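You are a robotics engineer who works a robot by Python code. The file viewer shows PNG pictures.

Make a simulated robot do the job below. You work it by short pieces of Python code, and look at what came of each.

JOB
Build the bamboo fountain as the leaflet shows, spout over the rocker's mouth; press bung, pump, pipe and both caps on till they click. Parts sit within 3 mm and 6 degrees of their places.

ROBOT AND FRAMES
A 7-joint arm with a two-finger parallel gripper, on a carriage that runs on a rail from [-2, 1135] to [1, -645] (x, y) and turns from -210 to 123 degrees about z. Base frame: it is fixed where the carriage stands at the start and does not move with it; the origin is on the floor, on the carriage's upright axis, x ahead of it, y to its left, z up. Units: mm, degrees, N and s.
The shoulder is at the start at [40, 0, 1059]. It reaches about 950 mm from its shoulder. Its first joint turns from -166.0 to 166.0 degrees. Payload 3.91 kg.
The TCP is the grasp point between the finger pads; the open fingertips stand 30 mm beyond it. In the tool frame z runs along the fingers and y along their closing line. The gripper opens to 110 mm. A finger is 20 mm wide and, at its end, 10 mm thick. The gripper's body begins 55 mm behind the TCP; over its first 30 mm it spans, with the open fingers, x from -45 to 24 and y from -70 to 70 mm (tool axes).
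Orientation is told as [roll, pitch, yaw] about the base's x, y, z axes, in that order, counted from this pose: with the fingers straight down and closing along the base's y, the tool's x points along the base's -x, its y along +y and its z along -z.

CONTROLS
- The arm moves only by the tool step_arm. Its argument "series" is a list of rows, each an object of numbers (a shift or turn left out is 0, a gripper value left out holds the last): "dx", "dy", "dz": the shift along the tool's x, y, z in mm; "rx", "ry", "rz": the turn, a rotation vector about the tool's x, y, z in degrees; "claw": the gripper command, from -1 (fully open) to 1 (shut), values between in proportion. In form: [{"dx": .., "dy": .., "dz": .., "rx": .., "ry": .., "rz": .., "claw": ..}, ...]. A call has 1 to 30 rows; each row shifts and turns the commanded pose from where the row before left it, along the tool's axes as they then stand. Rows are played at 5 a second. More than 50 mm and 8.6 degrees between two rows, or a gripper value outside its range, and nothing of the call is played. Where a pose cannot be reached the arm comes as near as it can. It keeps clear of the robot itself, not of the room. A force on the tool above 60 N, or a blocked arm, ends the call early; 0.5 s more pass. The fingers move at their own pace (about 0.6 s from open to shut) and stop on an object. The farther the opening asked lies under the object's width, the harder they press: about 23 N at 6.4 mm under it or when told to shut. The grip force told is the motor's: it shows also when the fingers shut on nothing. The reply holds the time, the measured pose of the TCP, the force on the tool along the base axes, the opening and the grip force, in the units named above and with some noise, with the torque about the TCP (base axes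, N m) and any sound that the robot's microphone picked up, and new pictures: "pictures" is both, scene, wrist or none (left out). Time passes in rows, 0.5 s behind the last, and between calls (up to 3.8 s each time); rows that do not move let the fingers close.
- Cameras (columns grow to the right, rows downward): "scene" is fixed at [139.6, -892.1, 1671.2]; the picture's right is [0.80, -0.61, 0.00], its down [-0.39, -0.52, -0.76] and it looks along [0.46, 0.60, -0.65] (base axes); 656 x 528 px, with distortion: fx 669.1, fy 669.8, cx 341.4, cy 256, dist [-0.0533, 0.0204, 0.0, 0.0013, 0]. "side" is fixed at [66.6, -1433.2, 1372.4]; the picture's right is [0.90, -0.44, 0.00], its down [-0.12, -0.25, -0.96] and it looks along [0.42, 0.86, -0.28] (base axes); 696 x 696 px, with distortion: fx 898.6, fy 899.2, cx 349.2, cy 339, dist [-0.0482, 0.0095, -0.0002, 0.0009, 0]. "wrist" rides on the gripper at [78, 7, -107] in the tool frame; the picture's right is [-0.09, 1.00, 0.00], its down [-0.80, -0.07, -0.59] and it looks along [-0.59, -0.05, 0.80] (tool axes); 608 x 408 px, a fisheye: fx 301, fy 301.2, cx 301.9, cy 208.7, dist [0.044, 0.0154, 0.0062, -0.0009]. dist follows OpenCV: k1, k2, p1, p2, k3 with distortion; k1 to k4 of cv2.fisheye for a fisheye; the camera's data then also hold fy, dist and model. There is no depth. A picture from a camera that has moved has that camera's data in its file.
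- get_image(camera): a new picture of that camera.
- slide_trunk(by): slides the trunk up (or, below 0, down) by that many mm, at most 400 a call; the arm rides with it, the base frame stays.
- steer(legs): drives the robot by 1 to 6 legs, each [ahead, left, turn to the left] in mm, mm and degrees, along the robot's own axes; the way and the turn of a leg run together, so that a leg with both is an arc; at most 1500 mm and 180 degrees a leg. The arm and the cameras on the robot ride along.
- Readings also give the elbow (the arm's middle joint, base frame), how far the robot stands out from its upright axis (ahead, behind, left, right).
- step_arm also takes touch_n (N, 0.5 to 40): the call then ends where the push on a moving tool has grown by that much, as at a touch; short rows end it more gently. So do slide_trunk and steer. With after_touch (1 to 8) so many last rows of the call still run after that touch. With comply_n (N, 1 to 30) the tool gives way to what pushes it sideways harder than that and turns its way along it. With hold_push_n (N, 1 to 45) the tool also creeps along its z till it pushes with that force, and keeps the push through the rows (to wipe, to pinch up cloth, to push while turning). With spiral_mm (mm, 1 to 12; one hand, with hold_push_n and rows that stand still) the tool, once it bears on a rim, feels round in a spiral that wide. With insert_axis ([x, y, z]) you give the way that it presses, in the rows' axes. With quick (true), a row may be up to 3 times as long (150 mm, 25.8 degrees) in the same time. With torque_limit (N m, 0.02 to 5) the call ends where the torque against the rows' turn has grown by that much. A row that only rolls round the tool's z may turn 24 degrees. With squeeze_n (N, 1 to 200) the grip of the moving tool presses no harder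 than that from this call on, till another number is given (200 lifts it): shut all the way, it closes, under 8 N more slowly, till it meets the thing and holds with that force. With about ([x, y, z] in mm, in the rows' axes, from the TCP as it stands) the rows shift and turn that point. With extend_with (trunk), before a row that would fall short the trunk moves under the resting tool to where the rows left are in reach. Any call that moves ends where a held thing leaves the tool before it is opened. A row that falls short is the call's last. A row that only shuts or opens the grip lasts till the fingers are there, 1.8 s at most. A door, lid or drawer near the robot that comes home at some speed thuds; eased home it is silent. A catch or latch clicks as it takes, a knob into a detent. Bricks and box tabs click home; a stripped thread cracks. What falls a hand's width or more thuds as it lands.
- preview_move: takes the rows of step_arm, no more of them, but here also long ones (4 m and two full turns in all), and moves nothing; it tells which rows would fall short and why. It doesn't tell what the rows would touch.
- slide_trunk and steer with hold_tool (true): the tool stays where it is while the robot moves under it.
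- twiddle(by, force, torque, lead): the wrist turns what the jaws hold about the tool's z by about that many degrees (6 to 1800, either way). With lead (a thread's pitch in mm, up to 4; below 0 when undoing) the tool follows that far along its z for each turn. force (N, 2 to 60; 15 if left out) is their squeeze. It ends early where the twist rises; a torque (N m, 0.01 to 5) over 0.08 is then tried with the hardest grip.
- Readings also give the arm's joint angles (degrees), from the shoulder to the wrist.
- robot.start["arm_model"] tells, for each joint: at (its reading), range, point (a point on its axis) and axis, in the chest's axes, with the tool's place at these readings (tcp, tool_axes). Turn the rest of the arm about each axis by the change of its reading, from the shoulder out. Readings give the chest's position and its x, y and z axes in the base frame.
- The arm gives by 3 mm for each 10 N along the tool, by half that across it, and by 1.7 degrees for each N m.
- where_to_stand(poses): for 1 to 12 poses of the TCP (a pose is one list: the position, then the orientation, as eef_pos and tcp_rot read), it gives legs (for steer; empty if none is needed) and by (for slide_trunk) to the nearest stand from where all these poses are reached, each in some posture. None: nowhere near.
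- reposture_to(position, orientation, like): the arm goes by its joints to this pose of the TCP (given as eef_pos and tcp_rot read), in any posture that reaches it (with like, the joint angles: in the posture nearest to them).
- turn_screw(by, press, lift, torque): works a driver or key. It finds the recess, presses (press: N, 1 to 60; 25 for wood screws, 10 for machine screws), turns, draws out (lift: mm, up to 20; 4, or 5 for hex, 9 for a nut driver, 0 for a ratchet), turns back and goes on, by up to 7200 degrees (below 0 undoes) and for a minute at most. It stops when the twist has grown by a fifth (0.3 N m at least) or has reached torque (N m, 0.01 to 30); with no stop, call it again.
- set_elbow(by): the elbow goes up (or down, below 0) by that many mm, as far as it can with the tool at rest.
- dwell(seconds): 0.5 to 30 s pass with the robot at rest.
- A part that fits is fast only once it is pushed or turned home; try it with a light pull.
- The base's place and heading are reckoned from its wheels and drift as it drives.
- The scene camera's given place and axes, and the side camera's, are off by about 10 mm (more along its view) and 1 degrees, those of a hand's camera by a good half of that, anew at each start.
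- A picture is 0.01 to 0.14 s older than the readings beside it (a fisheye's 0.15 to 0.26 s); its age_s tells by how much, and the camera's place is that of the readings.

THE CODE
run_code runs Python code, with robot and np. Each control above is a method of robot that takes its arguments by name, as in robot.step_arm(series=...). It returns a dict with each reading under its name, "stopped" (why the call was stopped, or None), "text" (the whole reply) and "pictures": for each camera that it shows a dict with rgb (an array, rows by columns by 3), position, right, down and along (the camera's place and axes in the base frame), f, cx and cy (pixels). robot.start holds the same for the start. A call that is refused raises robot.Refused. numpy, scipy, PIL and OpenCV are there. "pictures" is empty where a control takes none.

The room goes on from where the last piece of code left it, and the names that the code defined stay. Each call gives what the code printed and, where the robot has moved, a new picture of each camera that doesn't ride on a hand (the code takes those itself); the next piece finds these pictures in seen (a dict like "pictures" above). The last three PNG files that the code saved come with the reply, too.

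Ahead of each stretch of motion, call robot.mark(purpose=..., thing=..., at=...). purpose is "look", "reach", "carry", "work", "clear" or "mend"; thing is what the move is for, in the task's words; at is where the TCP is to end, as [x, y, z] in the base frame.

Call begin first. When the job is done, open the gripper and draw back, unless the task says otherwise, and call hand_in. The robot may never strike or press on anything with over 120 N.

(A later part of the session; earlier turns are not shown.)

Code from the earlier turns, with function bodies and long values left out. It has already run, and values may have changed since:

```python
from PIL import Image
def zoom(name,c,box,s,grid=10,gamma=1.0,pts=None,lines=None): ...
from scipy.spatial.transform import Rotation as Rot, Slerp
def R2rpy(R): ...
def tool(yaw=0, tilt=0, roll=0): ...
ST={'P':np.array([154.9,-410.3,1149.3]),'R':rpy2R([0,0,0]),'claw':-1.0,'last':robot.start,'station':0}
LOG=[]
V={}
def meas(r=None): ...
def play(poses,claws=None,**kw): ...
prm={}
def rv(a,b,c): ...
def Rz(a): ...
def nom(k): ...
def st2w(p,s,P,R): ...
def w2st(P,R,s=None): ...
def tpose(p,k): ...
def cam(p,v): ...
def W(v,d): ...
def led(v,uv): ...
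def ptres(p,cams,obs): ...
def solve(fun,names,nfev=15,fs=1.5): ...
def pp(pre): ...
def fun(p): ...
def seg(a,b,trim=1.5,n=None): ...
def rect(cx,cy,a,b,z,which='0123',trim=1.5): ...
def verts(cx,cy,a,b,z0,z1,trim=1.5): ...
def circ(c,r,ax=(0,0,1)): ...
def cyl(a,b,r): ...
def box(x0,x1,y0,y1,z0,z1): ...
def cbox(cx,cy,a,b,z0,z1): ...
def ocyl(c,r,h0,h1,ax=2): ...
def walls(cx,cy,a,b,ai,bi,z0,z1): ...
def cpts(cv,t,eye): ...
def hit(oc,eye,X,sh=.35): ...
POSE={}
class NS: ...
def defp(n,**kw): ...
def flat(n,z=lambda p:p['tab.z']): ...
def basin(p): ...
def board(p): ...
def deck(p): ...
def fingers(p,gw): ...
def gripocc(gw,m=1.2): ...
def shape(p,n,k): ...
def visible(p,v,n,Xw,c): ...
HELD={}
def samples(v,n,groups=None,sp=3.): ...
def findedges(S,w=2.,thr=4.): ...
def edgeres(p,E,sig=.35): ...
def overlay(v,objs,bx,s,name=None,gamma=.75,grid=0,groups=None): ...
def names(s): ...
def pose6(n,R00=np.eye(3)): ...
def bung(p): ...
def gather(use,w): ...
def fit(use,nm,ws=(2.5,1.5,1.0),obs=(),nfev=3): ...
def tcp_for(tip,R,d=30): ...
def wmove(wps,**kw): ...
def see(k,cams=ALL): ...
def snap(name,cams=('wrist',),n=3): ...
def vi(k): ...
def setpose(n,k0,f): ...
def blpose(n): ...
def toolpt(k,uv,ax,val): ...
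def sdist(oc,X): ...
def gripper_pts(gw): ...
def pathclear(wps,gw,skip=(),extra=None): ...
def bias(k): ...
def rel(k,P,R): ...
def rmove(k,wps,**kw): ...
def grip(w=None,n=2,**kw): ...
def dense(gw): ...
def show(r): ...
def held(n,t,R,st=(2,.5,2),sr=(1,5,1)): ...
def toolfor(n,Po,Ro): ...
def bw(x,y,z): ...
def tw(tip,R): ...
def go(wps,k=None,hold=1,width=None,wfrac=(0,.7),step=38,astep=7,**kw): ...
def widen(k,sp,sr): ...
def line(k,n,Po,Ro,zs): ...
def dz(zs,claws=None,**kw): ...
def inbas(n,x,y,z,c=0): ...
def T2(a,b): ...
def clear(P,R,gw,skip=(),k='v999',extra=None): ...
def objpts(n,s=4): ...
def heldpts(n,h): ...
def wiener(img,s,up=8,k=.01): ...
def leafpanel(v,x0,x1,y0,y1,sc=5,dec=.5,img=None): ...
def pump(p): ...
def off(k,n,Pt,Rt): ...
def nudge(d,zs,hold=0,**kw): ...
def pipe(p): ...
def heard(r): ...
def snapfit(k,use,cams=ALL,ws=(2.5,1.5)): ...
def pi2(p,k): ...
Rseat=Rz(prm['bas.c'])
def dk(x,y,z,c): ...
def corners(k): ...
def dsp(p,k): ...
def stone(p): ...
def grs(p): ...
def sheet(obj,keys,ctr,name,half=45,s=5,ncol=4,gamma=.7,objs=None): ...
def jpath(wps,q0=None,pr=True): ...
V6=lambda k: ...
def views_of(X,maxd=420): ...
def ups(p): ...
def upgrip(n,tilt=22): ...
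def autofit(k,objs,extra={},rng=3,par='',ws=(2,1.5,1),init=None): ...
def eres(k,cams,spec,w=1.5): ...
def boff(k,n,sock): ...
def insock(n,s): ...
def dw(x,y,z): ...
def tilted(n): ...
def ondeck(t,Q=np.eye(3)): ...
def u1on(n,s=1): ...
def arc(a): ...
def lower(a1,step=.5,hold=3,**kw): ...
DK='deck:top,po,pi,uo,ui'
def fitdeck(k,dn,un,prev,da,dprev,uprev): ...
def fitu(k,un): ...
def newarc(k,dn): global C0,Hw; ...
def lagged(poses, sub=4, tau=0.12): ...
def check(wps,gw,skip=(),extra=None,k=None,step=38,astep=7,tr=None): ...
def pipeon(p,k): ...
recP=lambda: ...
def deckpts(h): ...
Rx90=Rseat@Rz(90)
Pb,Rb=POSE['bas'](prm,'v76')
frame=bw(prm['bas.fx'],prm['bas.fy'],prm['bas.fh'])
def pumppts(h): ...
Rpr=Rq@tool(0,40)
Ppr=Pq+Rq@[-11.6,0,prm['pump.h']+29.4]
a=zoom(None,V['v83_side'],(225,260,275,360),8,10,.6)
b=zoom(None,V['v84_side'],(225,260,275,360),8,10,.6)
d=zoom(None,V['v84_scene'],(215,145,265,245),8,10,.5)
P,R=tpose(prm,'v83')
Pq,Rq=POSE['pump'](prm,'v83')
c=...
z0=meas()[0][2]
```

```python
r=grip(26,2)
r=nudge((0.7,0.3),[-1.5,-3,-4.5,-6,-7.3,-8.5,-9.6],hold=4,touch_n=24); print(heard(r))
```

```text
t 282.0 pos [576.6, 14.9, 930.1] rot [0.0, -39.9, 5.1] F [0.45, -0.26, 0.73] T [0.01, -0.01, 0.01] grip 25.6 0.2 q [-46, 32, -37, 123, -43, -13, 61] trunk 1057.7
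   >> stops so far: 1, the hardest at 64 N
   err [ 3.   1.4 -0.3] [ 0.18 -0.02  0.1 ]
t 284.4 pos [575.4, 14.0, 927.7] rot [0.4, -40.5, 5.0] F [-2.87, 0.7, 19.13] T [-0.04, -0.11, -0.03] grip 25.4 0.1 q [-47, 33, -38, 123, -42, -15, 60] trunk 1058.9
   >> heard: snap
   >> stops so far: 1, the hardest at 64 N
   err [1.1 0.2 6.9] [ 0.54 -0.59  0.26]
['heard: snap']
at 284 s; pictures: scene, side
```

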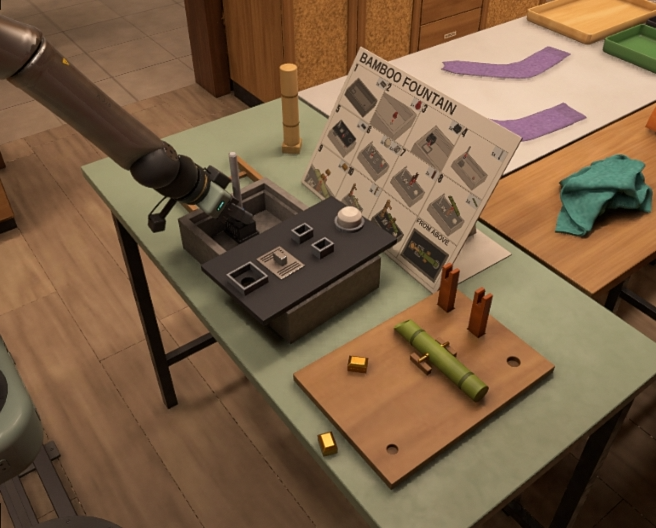

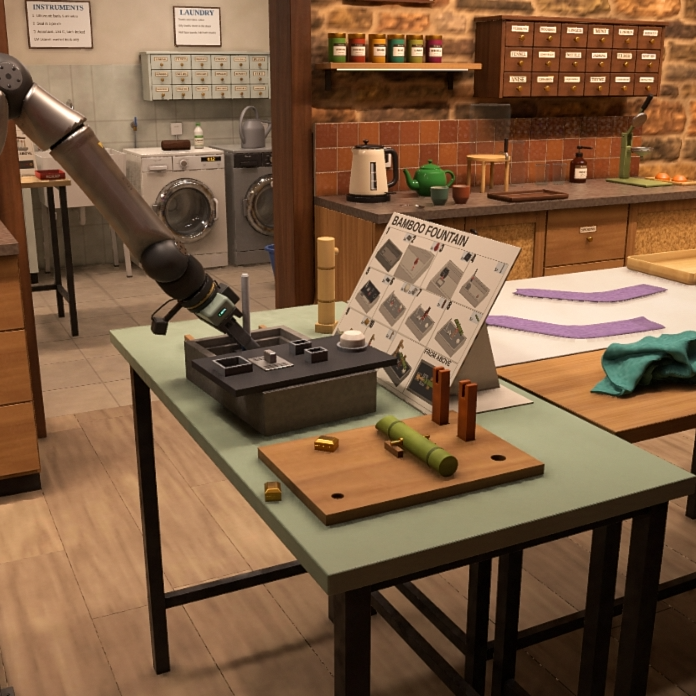

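```python
r=dz([4,7.5,10,10,10,10])
setpose('pump',87,lambda p,k:(bw(p['bas.fx']+p['ps.x'],p['bas.fy']+p['ps.y'],p['bas.hf']+p['ps.z']),Rb))
see('v87'); widen('v87',2,.2)
autofit('v87','bas:top,in,ledge,ledge2,fo,floor pump:sh,vert,top,gr pipe:side,col',init='v86',rng=0); P,R=tpose(prm,'v87'); print(Rq.T@(P-Ppr),np.degrees(Rot.from_matrix(R@Rpr.T).as_rotvec()))
Pp_,Rp_=POSE['pipe'](prm,'v87'); print('collar in tool',R.T@(Pp_+Rp_@[0,0,16]-P))
overlay('v87_wrist',['pipe','pump','bas','fin'],(180,40,430,280),3,'a.png',gamma=.55)
```

```text
t 285.7 pos [575.5, 14.1, 930.1] rot [0.1, -39.8, 5.2] F [0.05, 0.01, 0.09] T [0.03, 0.01, -0.03] grip 25.3 0.1 q [-46, 32, -36, 123, -43, -13, 60] trunk 1057.4
   >> stops so far: 1, the hardest at 64 N
   err [ 1.2  0.3 -0.7] [0.25 0.09 0.26]
[(-279, [0.8, -1.6, -0.7])]
w 2 n 412 mad 0.49
w 1.5 n 404 mad 0.5
w 1 n 382 mad 0.45
v87 x=1.06(0.06) y=-1.59(0.03) z=-0.71(0.04) a=-0.03(0.04) b=-0.07(0.03) c=0.00(0.05)
[-0.54  0.21  3.14] [0.01 0.11 0.11]
collar in tool [ 4.46 -0.24 24.26]
at 286 s; pictures: scene, side, a.png
```

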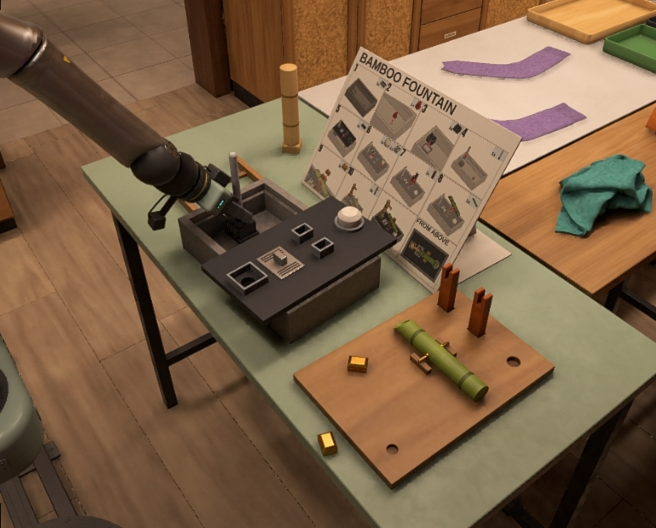

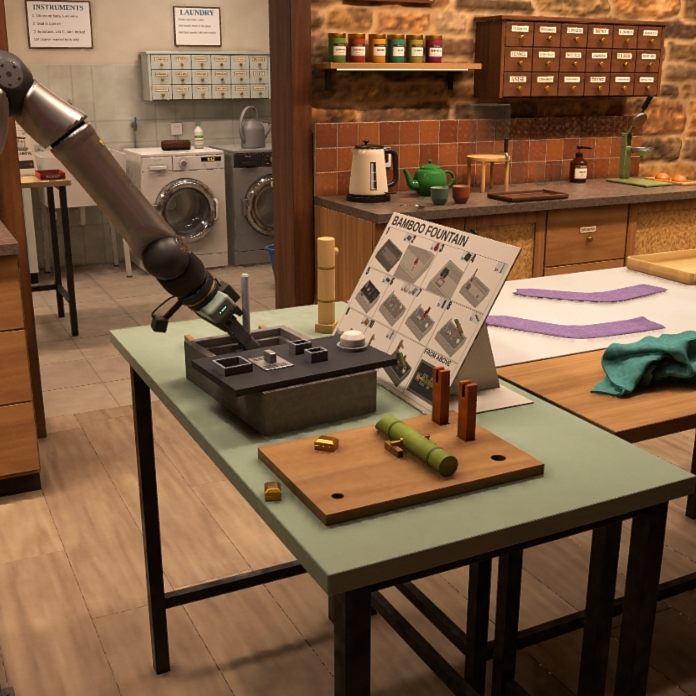

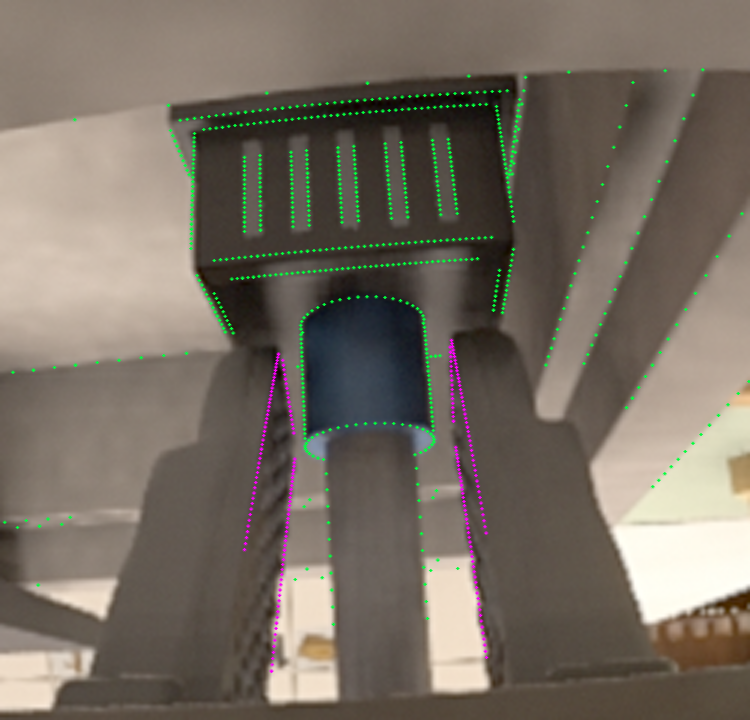

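```python
r=play([(ST['P'],ST['R'])]*4,[1.0]*4,squeeze_n=6)
r=dz([.6,1.2,1.2,1.2,1.2]); print(heard(r))
```

```text
t 287.3 pos [575.5, 14.0, 930.3] rot [0.0, -39.8, 5.2] F [0.16, -0.17, 0.19] T [0.0, -0.01, -0.01] grip 19.1 5.3 q [-46, 32, -36, 123, -43, -13, 60] trunk 1057.4
   >> stops so far: 1, the hardest at 64 N
   err [ 1.2  0.2 -0.5] [0.18 0.08 0.2 ]
t 288.4 pos [575.4, 14.1, 930.3] rot [0.0, -39.8, 5.2] F [1.55, -1.66, -2.94] T [-0.06, -0.02, 0.01] grip 19.1 5.3 q [-46, 32, -37, 123, -43, -13, 60] trunk 1057.4
   >> stops so far: 1, the hardest at 64 N
   err [ 1.1  0.3 -1.7] [0.18 0.08 0.2 ]
[]
at 288 s; pictures: scene, side
```

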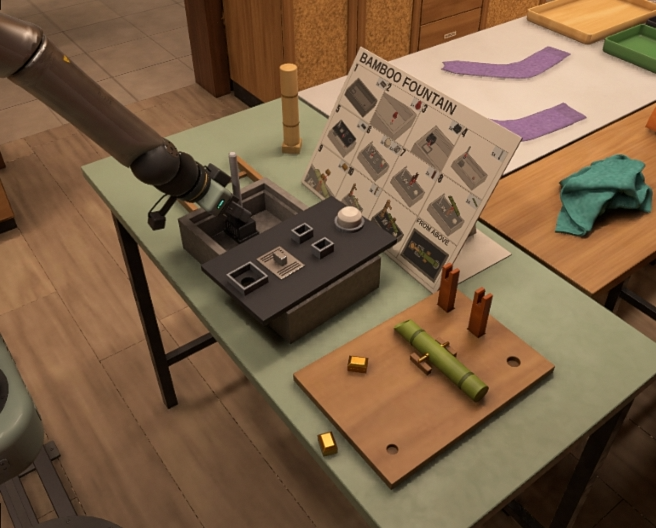

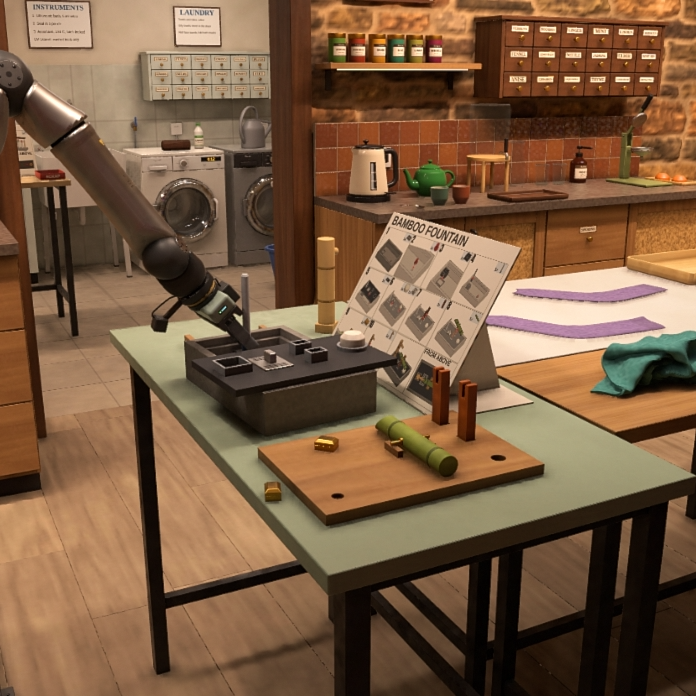

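```python
r=dz([-1.2,-1.2])
fit({'v87_scene':DK+' gr:ft','v87_side':DK+' gr:ft','v77_scene':DK+' gr:ft','v77_side':DK+' gr:ft','v77_wrist':DK},'dp',ws=(2,1.5,1)); pp('dp')
Pd,Rd=POSE['deck'](prm,'v87'); Pk,Rk=Pd+Rd@[0,-19.3,32.5],Rd@tool(-90,0); print(Pk,R2rpy(Rk))
P,R=tpose(prm,'v87')
back=[(P-45*R[:,2],R)]
wp=[(P-80*R[:,2],R),(np.array([535,-80,1025.]),tool(5,22)),(Pk+[-8,4,62],Rk@rv(0,-2,0)),(Pk+[0,0,32],Rk)]
print(check(back+wp,27,tr='pipe',skip=('rec',)), check(back+wp,92,tr='pipe',skip=('rec','bas')))
```

```text
t 288.9 pos [575.5, 14.0, 930.3] rot [0.0, -39.8, 5.2] F [0.4, -1.2, 0.0] T [-0.03, 0.01, 0.0] grip 19.1 4.6 q [-46, 32, -36, 123, -43, -13, 60] trunk 1057.5
   >> stops so far: 1, the hardest at 64 N
   err [ 1.2  0.2 -0.5] [0.18 0.08 0.2 ]
w 2 n 1074 mad 0.45
w 1.5 n 1068 mad 0.41
w 1 n 1061 mad 0.4
dp x=604.30(0.07) y=-164.83(0.08) z=932.81(0.04) a=-0.02(0.04) b=-0.17(0.04) c=95.36(0.05)
[ 623.45 -163.09  965.35] [ 0.09 -0.12  5.36]
pipe [2, 3, 3, 3, 5, 7, 9, 12, 17, 21, 23, 25, 27, 28, 31, 35, 40, 40, 40, 40, 40, 40, 40, 40, 40, 40, 40, 40, 40, 40, 40, 40, 40, 40, 40, 40, 40, 40, 40]
pipe [9, 10, 12, 15, 19, 23, 28, 34, 40, 40, 40, 40, 40, 36, 32, 31, 32, 33, 35, 39, 40, 40, 40, 40, 40, 40, 40, 40, 40, 40, 40, 40, 40, 40, 40, 40, 40, 40, 40]
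{'bas': 2.6, 'pump': 5.6, 'pipe': 2.4, 'deck': 16.1} {'deck': 18.5, 'pump': 23.0, 'pipe': 8.7}
at 289 s; pictures: scene, side
```

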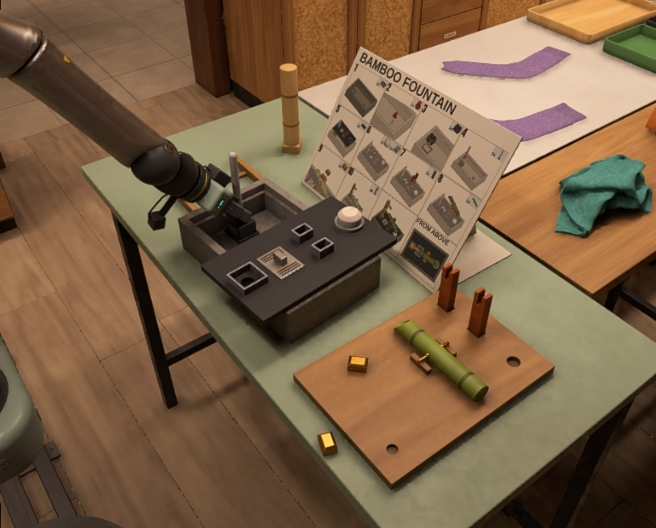

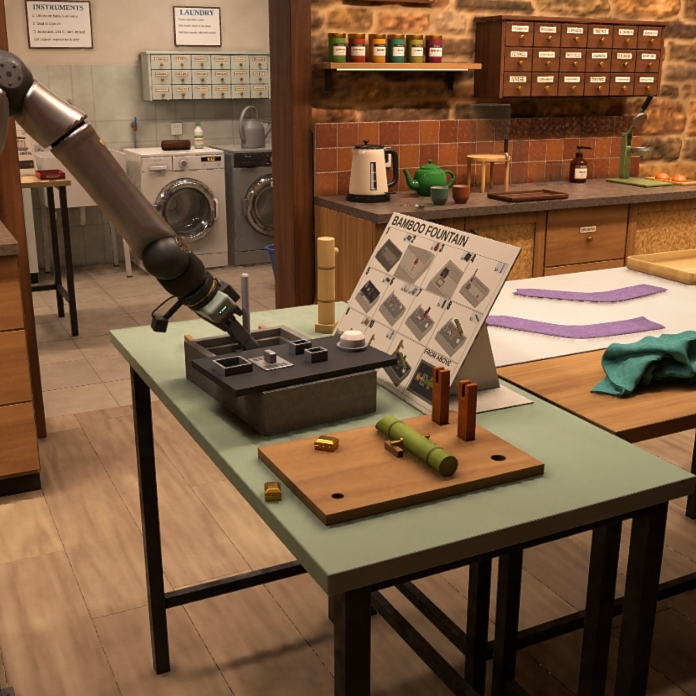

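```python
r=grip(27,2,squeeze_n=200)
r=go(back,'v87',hold=0,step=10,touch_n=2.5); assert not r['stopped'] and not heard(r)
robot.mark(purpose='mend',thing='deck',at=list(Pk.round()))
r=go(wp,None,hold=4,width=92,wfrac=(.3,.7))
see('v88'); widen('v88',1.5,.2)
autofit('v88',DK+' gr:ft,ht bas'); print(bias('v88')[0])
overlay('v88_wrist',['deck','gr','bas','fin','pipe'],(0,0,608,280),2.5,'a.png')
```

```text
t 289.7 pos [575.5, 14.1, 930.3] rot [0.0, -39.8, 5.2] F [-0.29, -0.44, -0.36] T [-0.01, 0.03, 0.0] grip 27.2 0.1 q [-46, 32, -36, 123, -43, -13, 60] trunk 1057.4
   >> stops so far: 1, the hardest at 64 N
   err [ 1.2  0.3 -0.5] [0.18 0.08 0.2 ]
t 292.0 pos [547.1, 10.8, 965.7] rot [0.0, -39.8, 5.2] F [-0.5, 0.6, -0.7] T [-0.01, -0.01, -0.01] grip 27.2 0.0 q [-48, 24, -38, 128, -44, -9, 58] trunk 1057.4
   >> stops so far: 1, the hardest at 64 N
   err [ 1.5 -0.4  0.3] [0.18 0.08 0.2 ]
t 295.5 pos [624.0, -164.2, 995.0] rot [0.2, -0.4, 5.3] F [0.08, -0.06, 0.03] T [0.0, -0.01, 0.01] grip 91.6 0.0 q [21, 38, 22, 83, -15, 62, -1] trunk 1057.0
   >> stops so far: 1, the hardest at 64 N
   err [ 0.1  0.1 -2.2] [ 0.14 -0.26 -0.04]
[(-441, [1.2, -0.8, 0.1]), (-438, [1.2, -0.8, 0.2]), (-352, [-1.6, -1.0, 0.2]), (-302, [2.0, 1.8, -2.0]), (-130, [-1.9, 1.8, 0.5])]
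w 2 n 635 mad 0.61
w 1.5 n 633 mad 0.59
w 1 n 584 mad 0.52
v88 x=1.31(0.05) y=-0.84(0.03) z=0.04(0.07) a=0.03(0.02) b=0.07(0.04) c=-0.03(0.02)
[ 1.99 -0.94 -2.24]
at 296 s; pictures: scene, side, a.png
```

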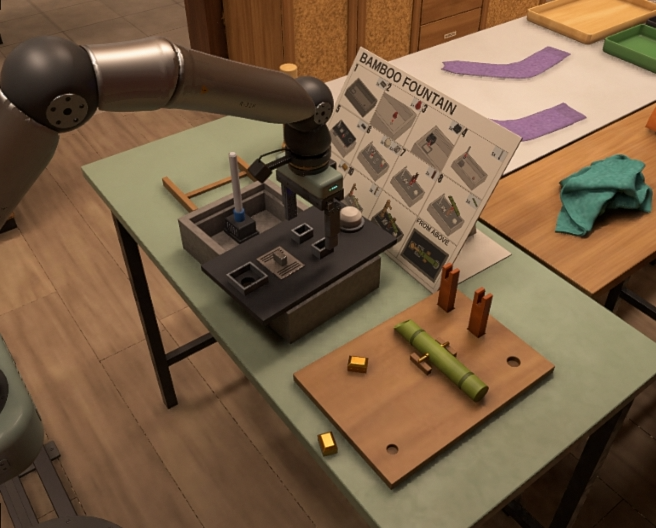

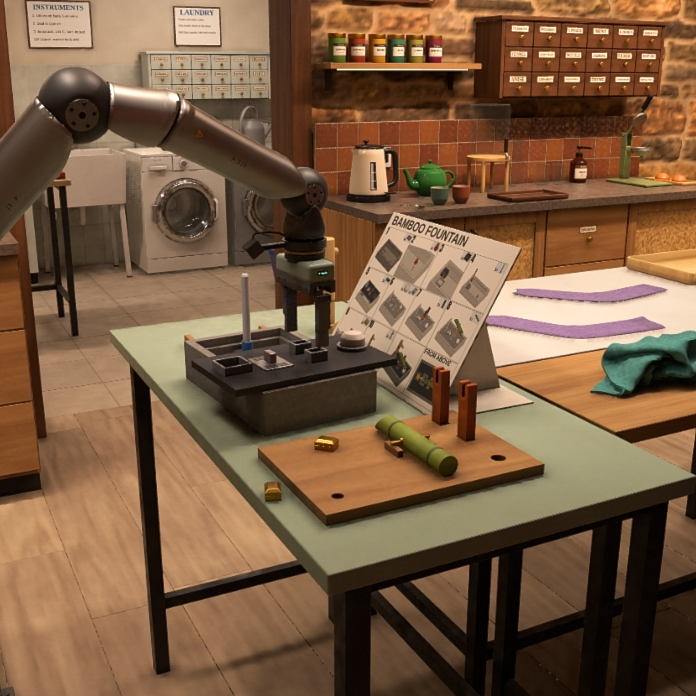

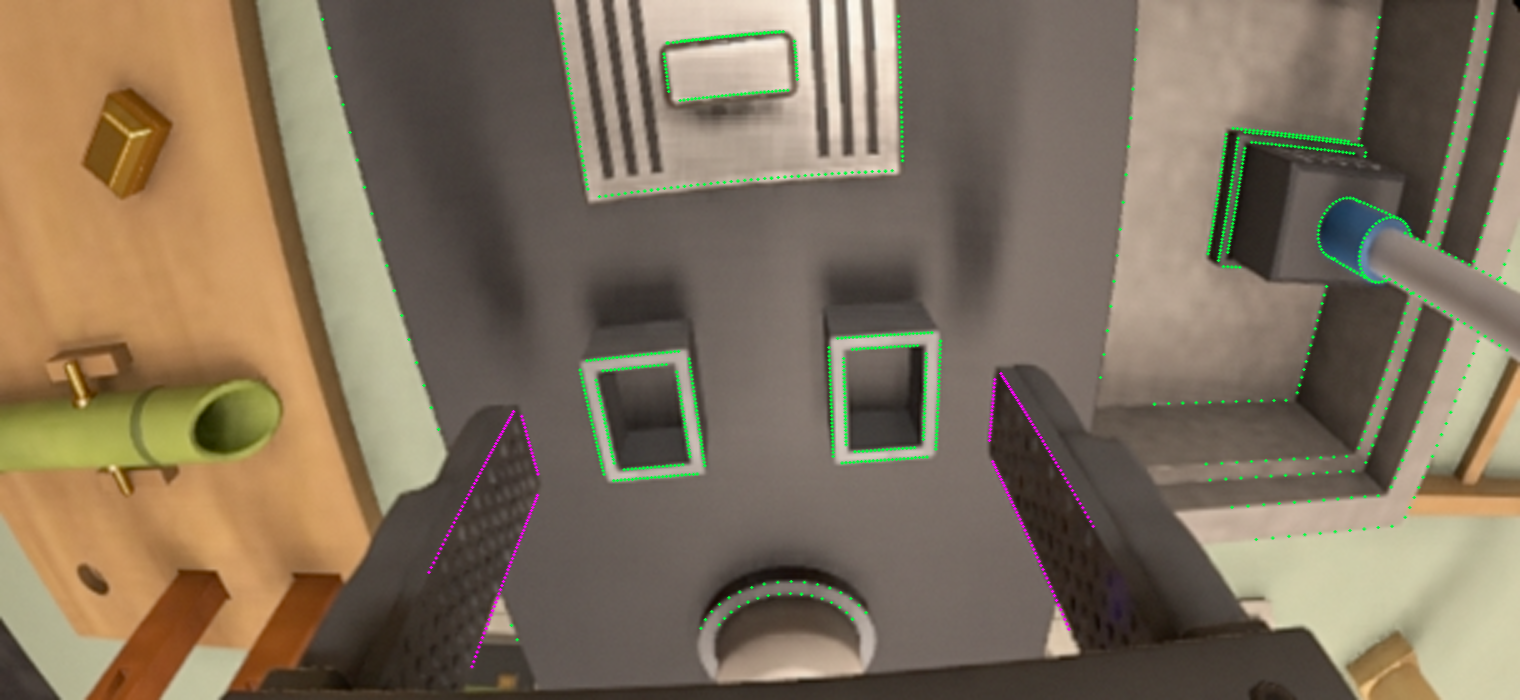

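```python
r=go([(Pk,Rk)],'v88',hold=2,step=10,width=86,touch_n=3); assert not r['stopped']
r=grip(None,3)
see('v89'); widen('v89',1.5,.2)
autofit('v89','bas pump:sh,vert,top pipe:side,col',init='v88',rng=0)
P,R=tpose(prm,'v89'); Pd,Rd=POSE['deck'](prm,'v88')
setpose('deck',89,held('hd5',R.T@(Pd-P),R.T@Rd,st=(1,.4,1.5),sr=(.3,2,.3))); HELD['v89']='deck'
fit({'v89_wrist':DK+' gr:ft','v89_scene':DK,'v89_side':DK},'hd5',ws=(2,1.5,1)); pp('hd5')
dwp=[(dw(0,-71,40),Rx90),(dw(0,-82,95),Rseat@Rz(60)),(dw(0,-80,145),Rseat@Rz(20)),(dw(0,-55,160),Rseat),(dw(0,-8,158),Rseat),(dw(0,0,146),Rseat)]
wp=[toolfor('hd5',p,R) for p,R in dwp]
sk=('deck','gr','stone','rec')
print(check(wp,75,skip=sk), check(wp,75,skip=sk,extra=deckpts('hd5'),tr='pipe',step=30,astep=6)); print(len(objpts('deck')))
```

```text
t 297.4 pos [623.3, -165.0, 965.0] rot [0.0, -0.2, 5.4] F [0.17, -0.01, 0.13] T [-0.03, 0.02, -0.01] grip 85.8 0.0 q [20, 39, 21, 85, -16, 58, 0] trunk 1057.0
   >> stops so far: 1, the hardest at 64 N
   err [ 1.4 -1.6 -2.5] [ 0.05 -0.25  0.01]
t 298.4 pos [623.4, -164.6, 965.0] rot [0.0, -0.2, 5.4] F [-0.13, 0.3, 0.27] T [0.38, -0.17, -0.08] grip 74.4 23.3 q [20, 39, 21, 85, -16, 58, 0] trunk 1057.0
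   >> stops so far: 1, the hardest at 64 N
   err [ 1.5 -1.2 -2.5] [ 0.05 -0.25  0.01]
changed between frames wrist 2506
[(-272, [0.9, -0.2, 0.4])]
w 2 n 391 mad 0.61
w 1.5 n 378 mad 0.54
w 1 n 360 mad 0.46
v89 x=0.19(0.29) y=0.27(0.18) z=0.98(0.29) a=-0.18(0.08) b=-0.20(0.06) c=-0.14(0.08)
w 2 n 656 mad 0.64
w 1.5 n 663 mad 0.57
w 1 n 632 mad 0.51
hd5 x=19.69(0.04) y=-0.19(0.02) z=32.92(0.05) a=-0.00(0.05) b=0.00(0.03) c=-0.25(0.03)
pipe [40, 40, 40, 40, 40, 40, 40, 40, 40, 40, 40, 40, 40, 40, 40, 40, 40, 40, 40, 40, 40, 40, 40, 40, 40, 40, 40, 40, 40, 40, 40, 36, 31, 27, 23, 20, 18, 17, 18, 21, 24, 27, 29, 31, 33, 34, 35, 35, 35, 34, 33, 31, 29, 27, 27, 27, 26, 25, 23, 20, 19, 17, 17, 16, 16, 15]
{'bas': 33.4} {'bas': 2.9, 'pipe': 14.4, 'bung': 38.8}
2972
at 299 s; pictures: scene, side
```

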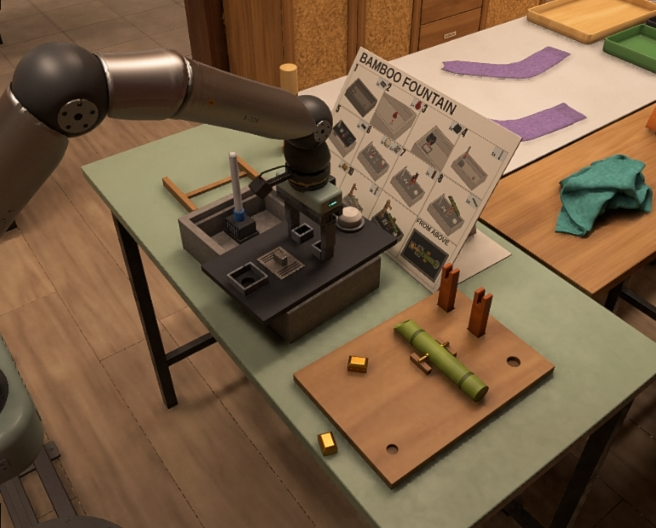

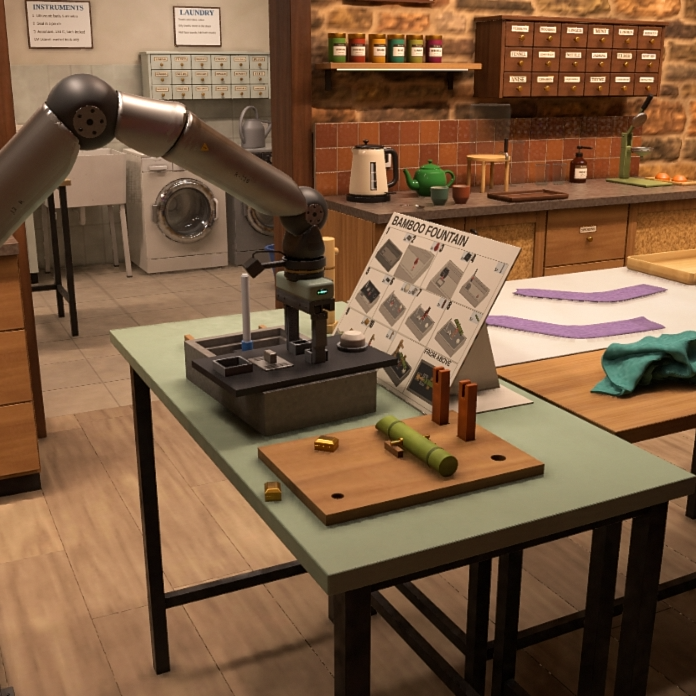

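```python
dwp=[(dw(0,-73,42),Rx90),(dw(0,-94,95),Rseat@Rz(62)),(dw(0,-92,145),Rseat@Rz(20)),(dw(0,-58,163),Rseat),(dw(0,-8,160),Rseat),(dw(0,0,146),Rseat)]
wp=[toolfor('hd5',p,R) for p,R in dwp]
c=check(wp,75,skip=sk,extra=deckpts('hd5'),step=30,astep=6); print(c); assert c['pipe']>12 and min(v for n,v in c.items() if n not in('bas','pipe'))>15
robot.mark(purpose='mend',thing='deck',at=list(toolfor('hd5',dw(0,0,0),Rseat)[0].round()))
r=go(wp,'v88',hold=4,step=30,astep=6)
see('v90'); HELD['v90']='deck'; widen('v90',2,.2)
zoom('c.png',V['v90_wrist'],(0,0,608,300),2,0,.7)
fit({'v90_wrist':DK+' gr:ft','v90_scene':DK+' gr:ft','v90_side':DK+' gr:ft'},'hd5 '+V6('v90'),ws=(3,2,1.5,1)); pp('hd5 v90')
off('v90','deck',dw(0,0,0),Rseat)
sheet('deck',['v90_scene','v90_side'],dw(0,30,90),'a.png',half=110,s=4,ncol=2,objs=['deck','pipe'],gamma=.55)
```

```text
{'bas': 2.8, 'pipe': 14.4, 'bung': 38.7}
t 303.6 pos [600.3, -114.4, 1094.9] rot [-0.6, -0.1, -84.9] F [-0.21, -0.03, -6.91] T [-0.07, 0.03, -0.03] grip 74.4 22.7 q [4, 27, 5, 81, -3, 72, 86] trunk 1057.3
   >> stops so far: 1, the hardest at 64 N
   err [ 2.3  0.1 -2.7] [0.23 0.08 0.37]
w 3 n 640 mad 0.66
w 2 n 641 mad 0.53
w 1.5 n 635 mad 0.53
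w 1 n 588 mad 0.42
hd5 x=19.73(0.05) y=-0.21(0.02) z=32.87(0.06) a=0.23(0.06) b=-0.38(0.08) c=-0.20(0.04)
v90 x=1.34(0.18) y=-1.74(0.25) z=0.39(0.14) a=0.42(0.09) b=0.16(0.09) c=-0.18(0.09)
v90 offset [  1.08  -1.01 146.38] rot [0.17 0.72 0.24] bias [ 3.58 -2.17 -2.11]
at 304 s; pictures: scene, side, c.png, a.png
```

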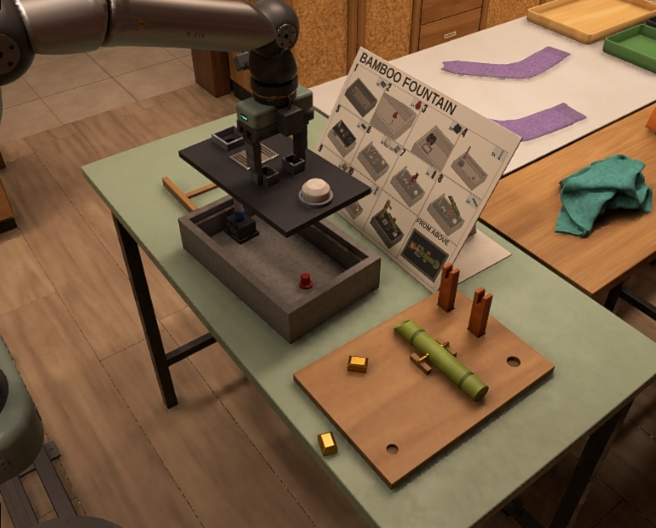

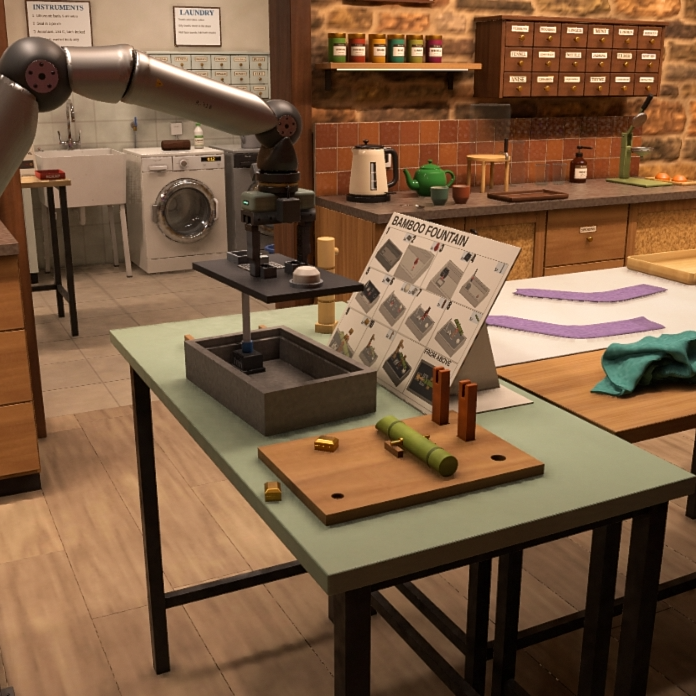

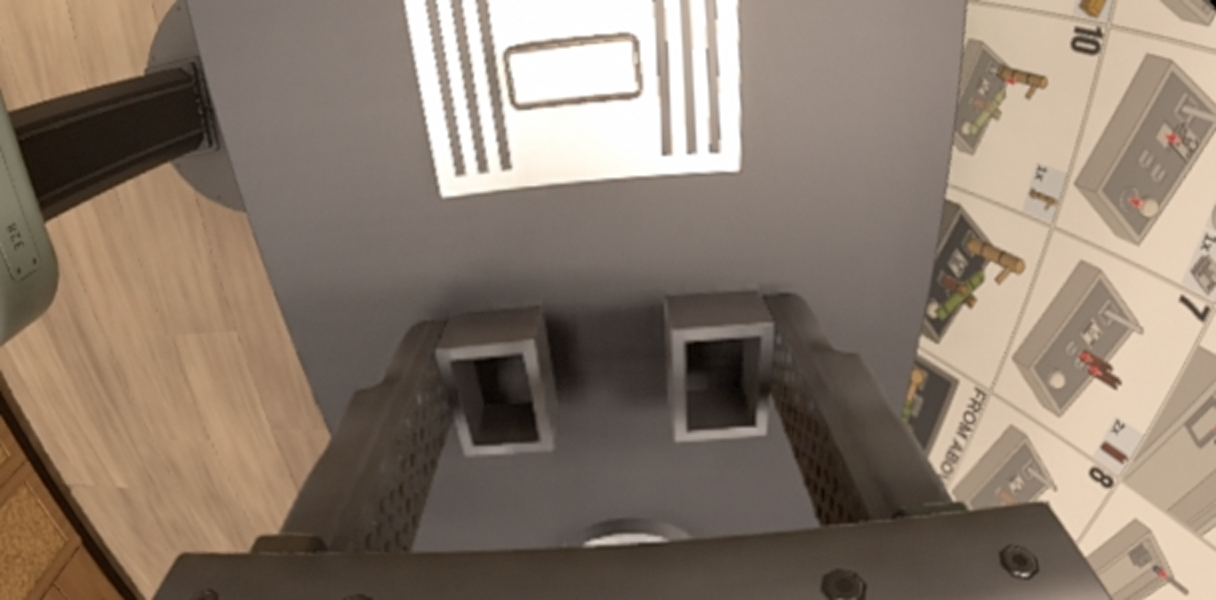

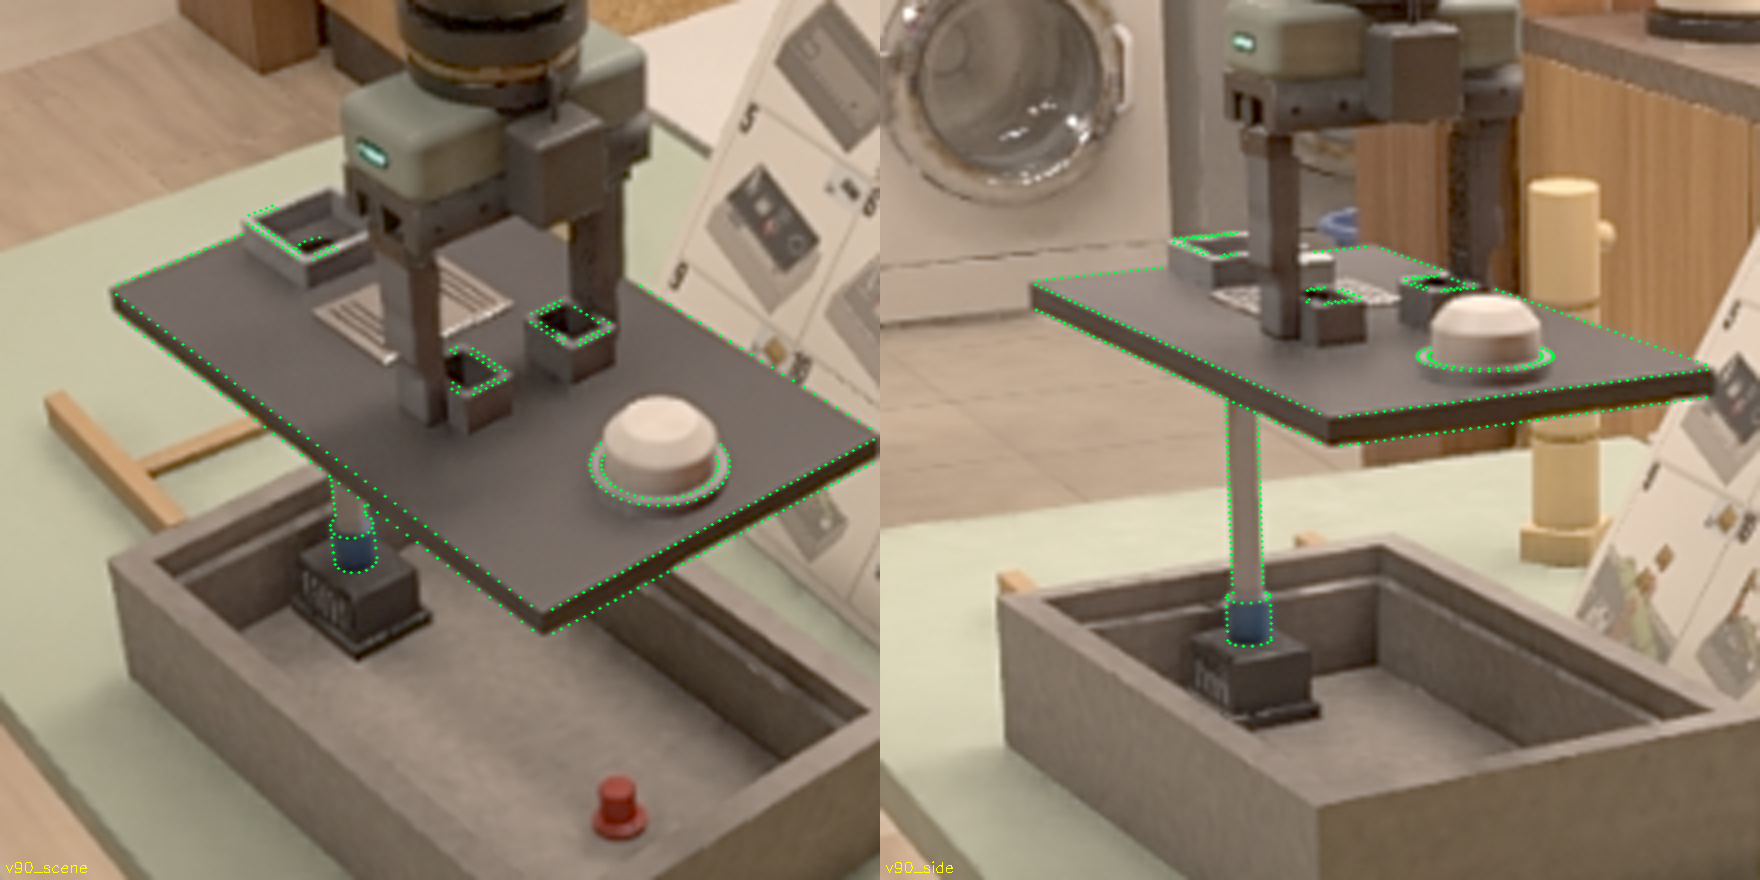

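```python
seat=dw(0,-0.5,0)
r=play(line('v90','hd5',seat,Rseat,[143,138,133,128,123,118,113]),touch_n=2.5); assert not r['stopped'] and not heard(r)
see('v91'); HELD['v91']='deck'; widen('v91',2,.2)
for c in 'xyzabc': prm['v91.'+c]=prm['v90.'+c]
fit({'v91_scene':DK+' gr:ft','v91_side':DK+' gr:ft'},V6('v91'),ws=(2,1.5,1)); pp('v91')
off('v91','deck',seat,Rseat)
sheet('deck',['v91_scene','v91_side'],dw(0,110,115),'a.png',half=40,s=8,ncol=2,objs=['deck','pipe'],gamma=.55)
```

```text
t 305.4 pos [598.8, -114.8, 1063.9] rot [0.0, -0.1, -85.4] F [0.9, -0.4, -6.4] T [-0.05, 0.0, 0.01] grip 74.4 23.5 q [4, 28, 5, 85, -2, 67, 86] trunk 1057.3
   >> stops so far: 1, the hardest at 64 N
   err [ 2.5 -0.7 -0.4] [0.38 0.22 0.11]
w 2 n 318 mad 0.21
w 1.5 n 316 mad 0.22
w 1 n 314 mad 0.19
v91 x=1.00(0.17) y=-1.89(0.25) z=-0.03(0.13) a=0.31(0.04) b=0.17(0.07) c=-0.18(0.08)
v91 offset [  0.35  -0.64 114.51] rot [ 0.06  0.04 -0.31] bias [ 3.9  -2.83 -0.62]
at 305 s; pictures: scene, side, a.png
```

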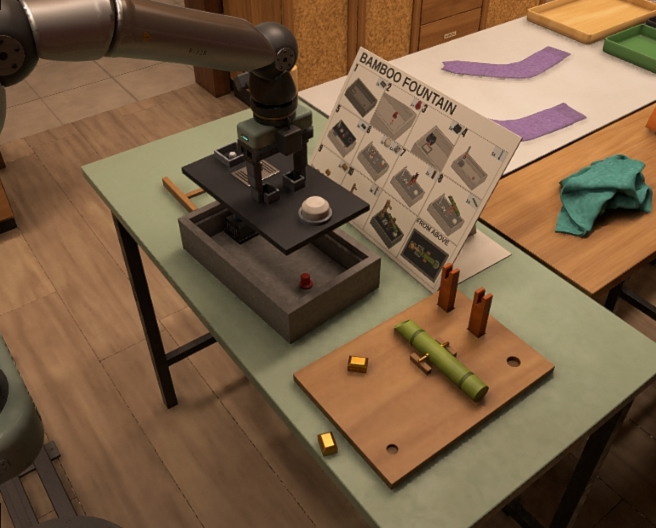

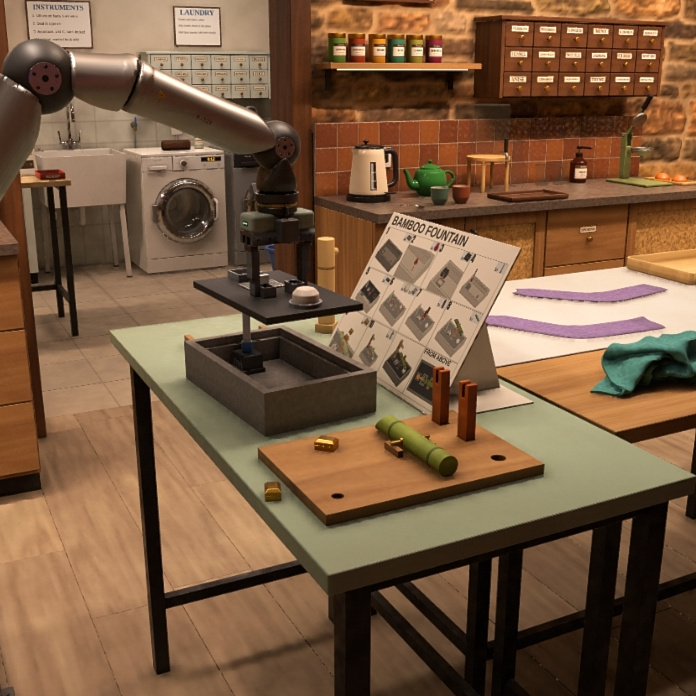

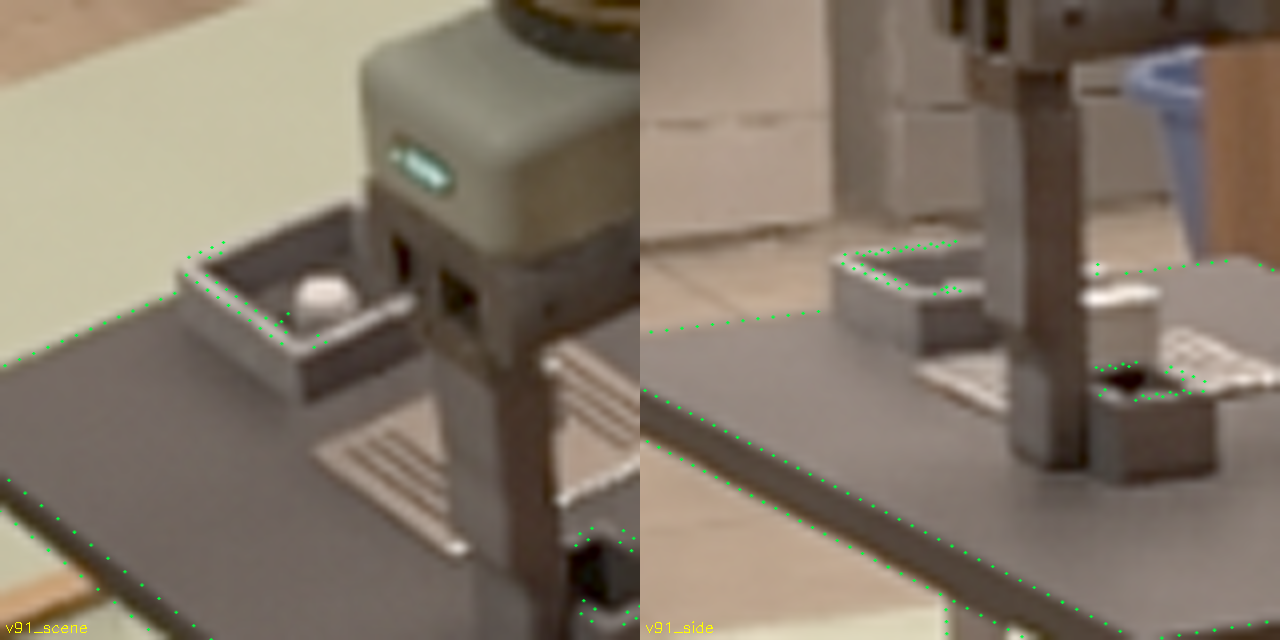

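```python
r=nudge((-0.3,0.5),[-6,-18,-34,-50,-66,-79,-88,-93.5],hold=4); assert not heard(r)
see('v92'); HELD['v92']='deck'; widen('v92',2,.2)
for c in 'xyzabc': prm['v92.'+c]=prm['v91.'+c]
def deckfit(k):
    fit({k+'_scene':DK+' gr:ft deck:bot',k+'_side':DK+' gr:ft deck:bot',k+'_wrist':'bas:top,vert,bot'},V6(k),ws=(2,1.5,1)); pp(k)
    off(k,'deck',bw(0,0,66.75),Rb)
    eres(k,['scene','side'],'bas:top,vert,bot deck:top,bot')
deckfit('v92')
sheet('deck',['v92_scene','v92_side'],dw(0,0,0),'a.png',half=110,s=4,ncol=2,objs=['deck','bas'],gamma=.55)
overlay('v92_wrist',['deck','bas'],(0,0,608,280),2.5,'b.png')
for r_ in LOG:
    if 139<r_['clock']<153: print(r_['clock'],r_['eef_pos'],r_['tcp_rot'],r_['contact_force'],r_['ft_torque'],r_['grip_width'])
```

```text
t 307.9 pos [598.1, -112.6, 969.1] rot [0.0, -0.1, -85.4] F [0.07, -0.03, -7.12] T [-0.07, 0.02, 0.0] grip 74.4 22.7 q [4, 34, 4, 92, -3, 54, 86] trunk 1057.3
   >> stops so far: 1, the hardest at 64 N
   err [ 2.1  1.  -1.7] [0.38 0.22 0.11]
w 2 n 447 mad 0.38
w 1.5 n 423 mad 0.28
w 1 n 400 mad 0.26
v92 x=1.92(0.12) y=-1.49(0.17) z=-0.41(0.08) a=0.25(0.04) b=0.19(0.06) c=-0.14(0.06)
v92 offset [ 0.21  1.98 19.6 ] rot [ 0.01  0.14 -0.3 ] bias [ 3.93 -0.87 -2.01]
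scene bas:top,vert,bot 211 image minus model [-0.08 -0.12]
scene deck:top,bot 135 image minus model [-0.04 -0.02]
side bas:top,vert,bot 175 image minus model [ 0.   -0.37]
side deck:top,bot 136 image minus model [-0.   -0.14]
139.6 [598.3, -113.9, 1065.8] [0.2, 0.3, -85.2] [-0.6, 0.3, -5.0] [-0.04, -0.01, -0.05] 74.8
141.8 [598.1, -114.5, 967.7] [0.2, 0.3, -85.2] [0.0, -0.4, -6.0] [-0.1, -0.05, -0.01] 74.8
142.9 [598.7, -113.9, 966.1] [0.2, 0.3, -85.2] [-1.3, -0.5, -5.2] [-0.07, 0.05, 0.02] 74.8
144.9 [597.6, -114.2, 958.2] [-0.1, 0.4, -84.5] [-0.2, 0.5, -5.5] [-0.14, 0.02, -0.01] 74.8
146.5 [597.6, -114.4, 958.3] [-0.2, 1.0, -85.1] [0.1, 0.2, -5.7] [-0.13, -0.06, -0.03] 74.8
147.6 [598.2, -113.0, 958.8] [0.0, 1.5, -85.1] [0.2, -1.9, -6.1] [-0.18, -0.05, 0.05] 74.8
149.9 [599.1, -115.2, 948.5] [0.0, 4.2, -84.9] [-0.2, 0.1, -5.1] [0.01, -0.06, 0.01] 74.8
150.8 [598.5, -116.0, 948.0] [0.0, 4.2, -84.9] [0.0, 0.6, 2.9] [0.0, 0.08, -0.01] 87.4
at 308 s; pictures: scene, side, a.png, b.png
```

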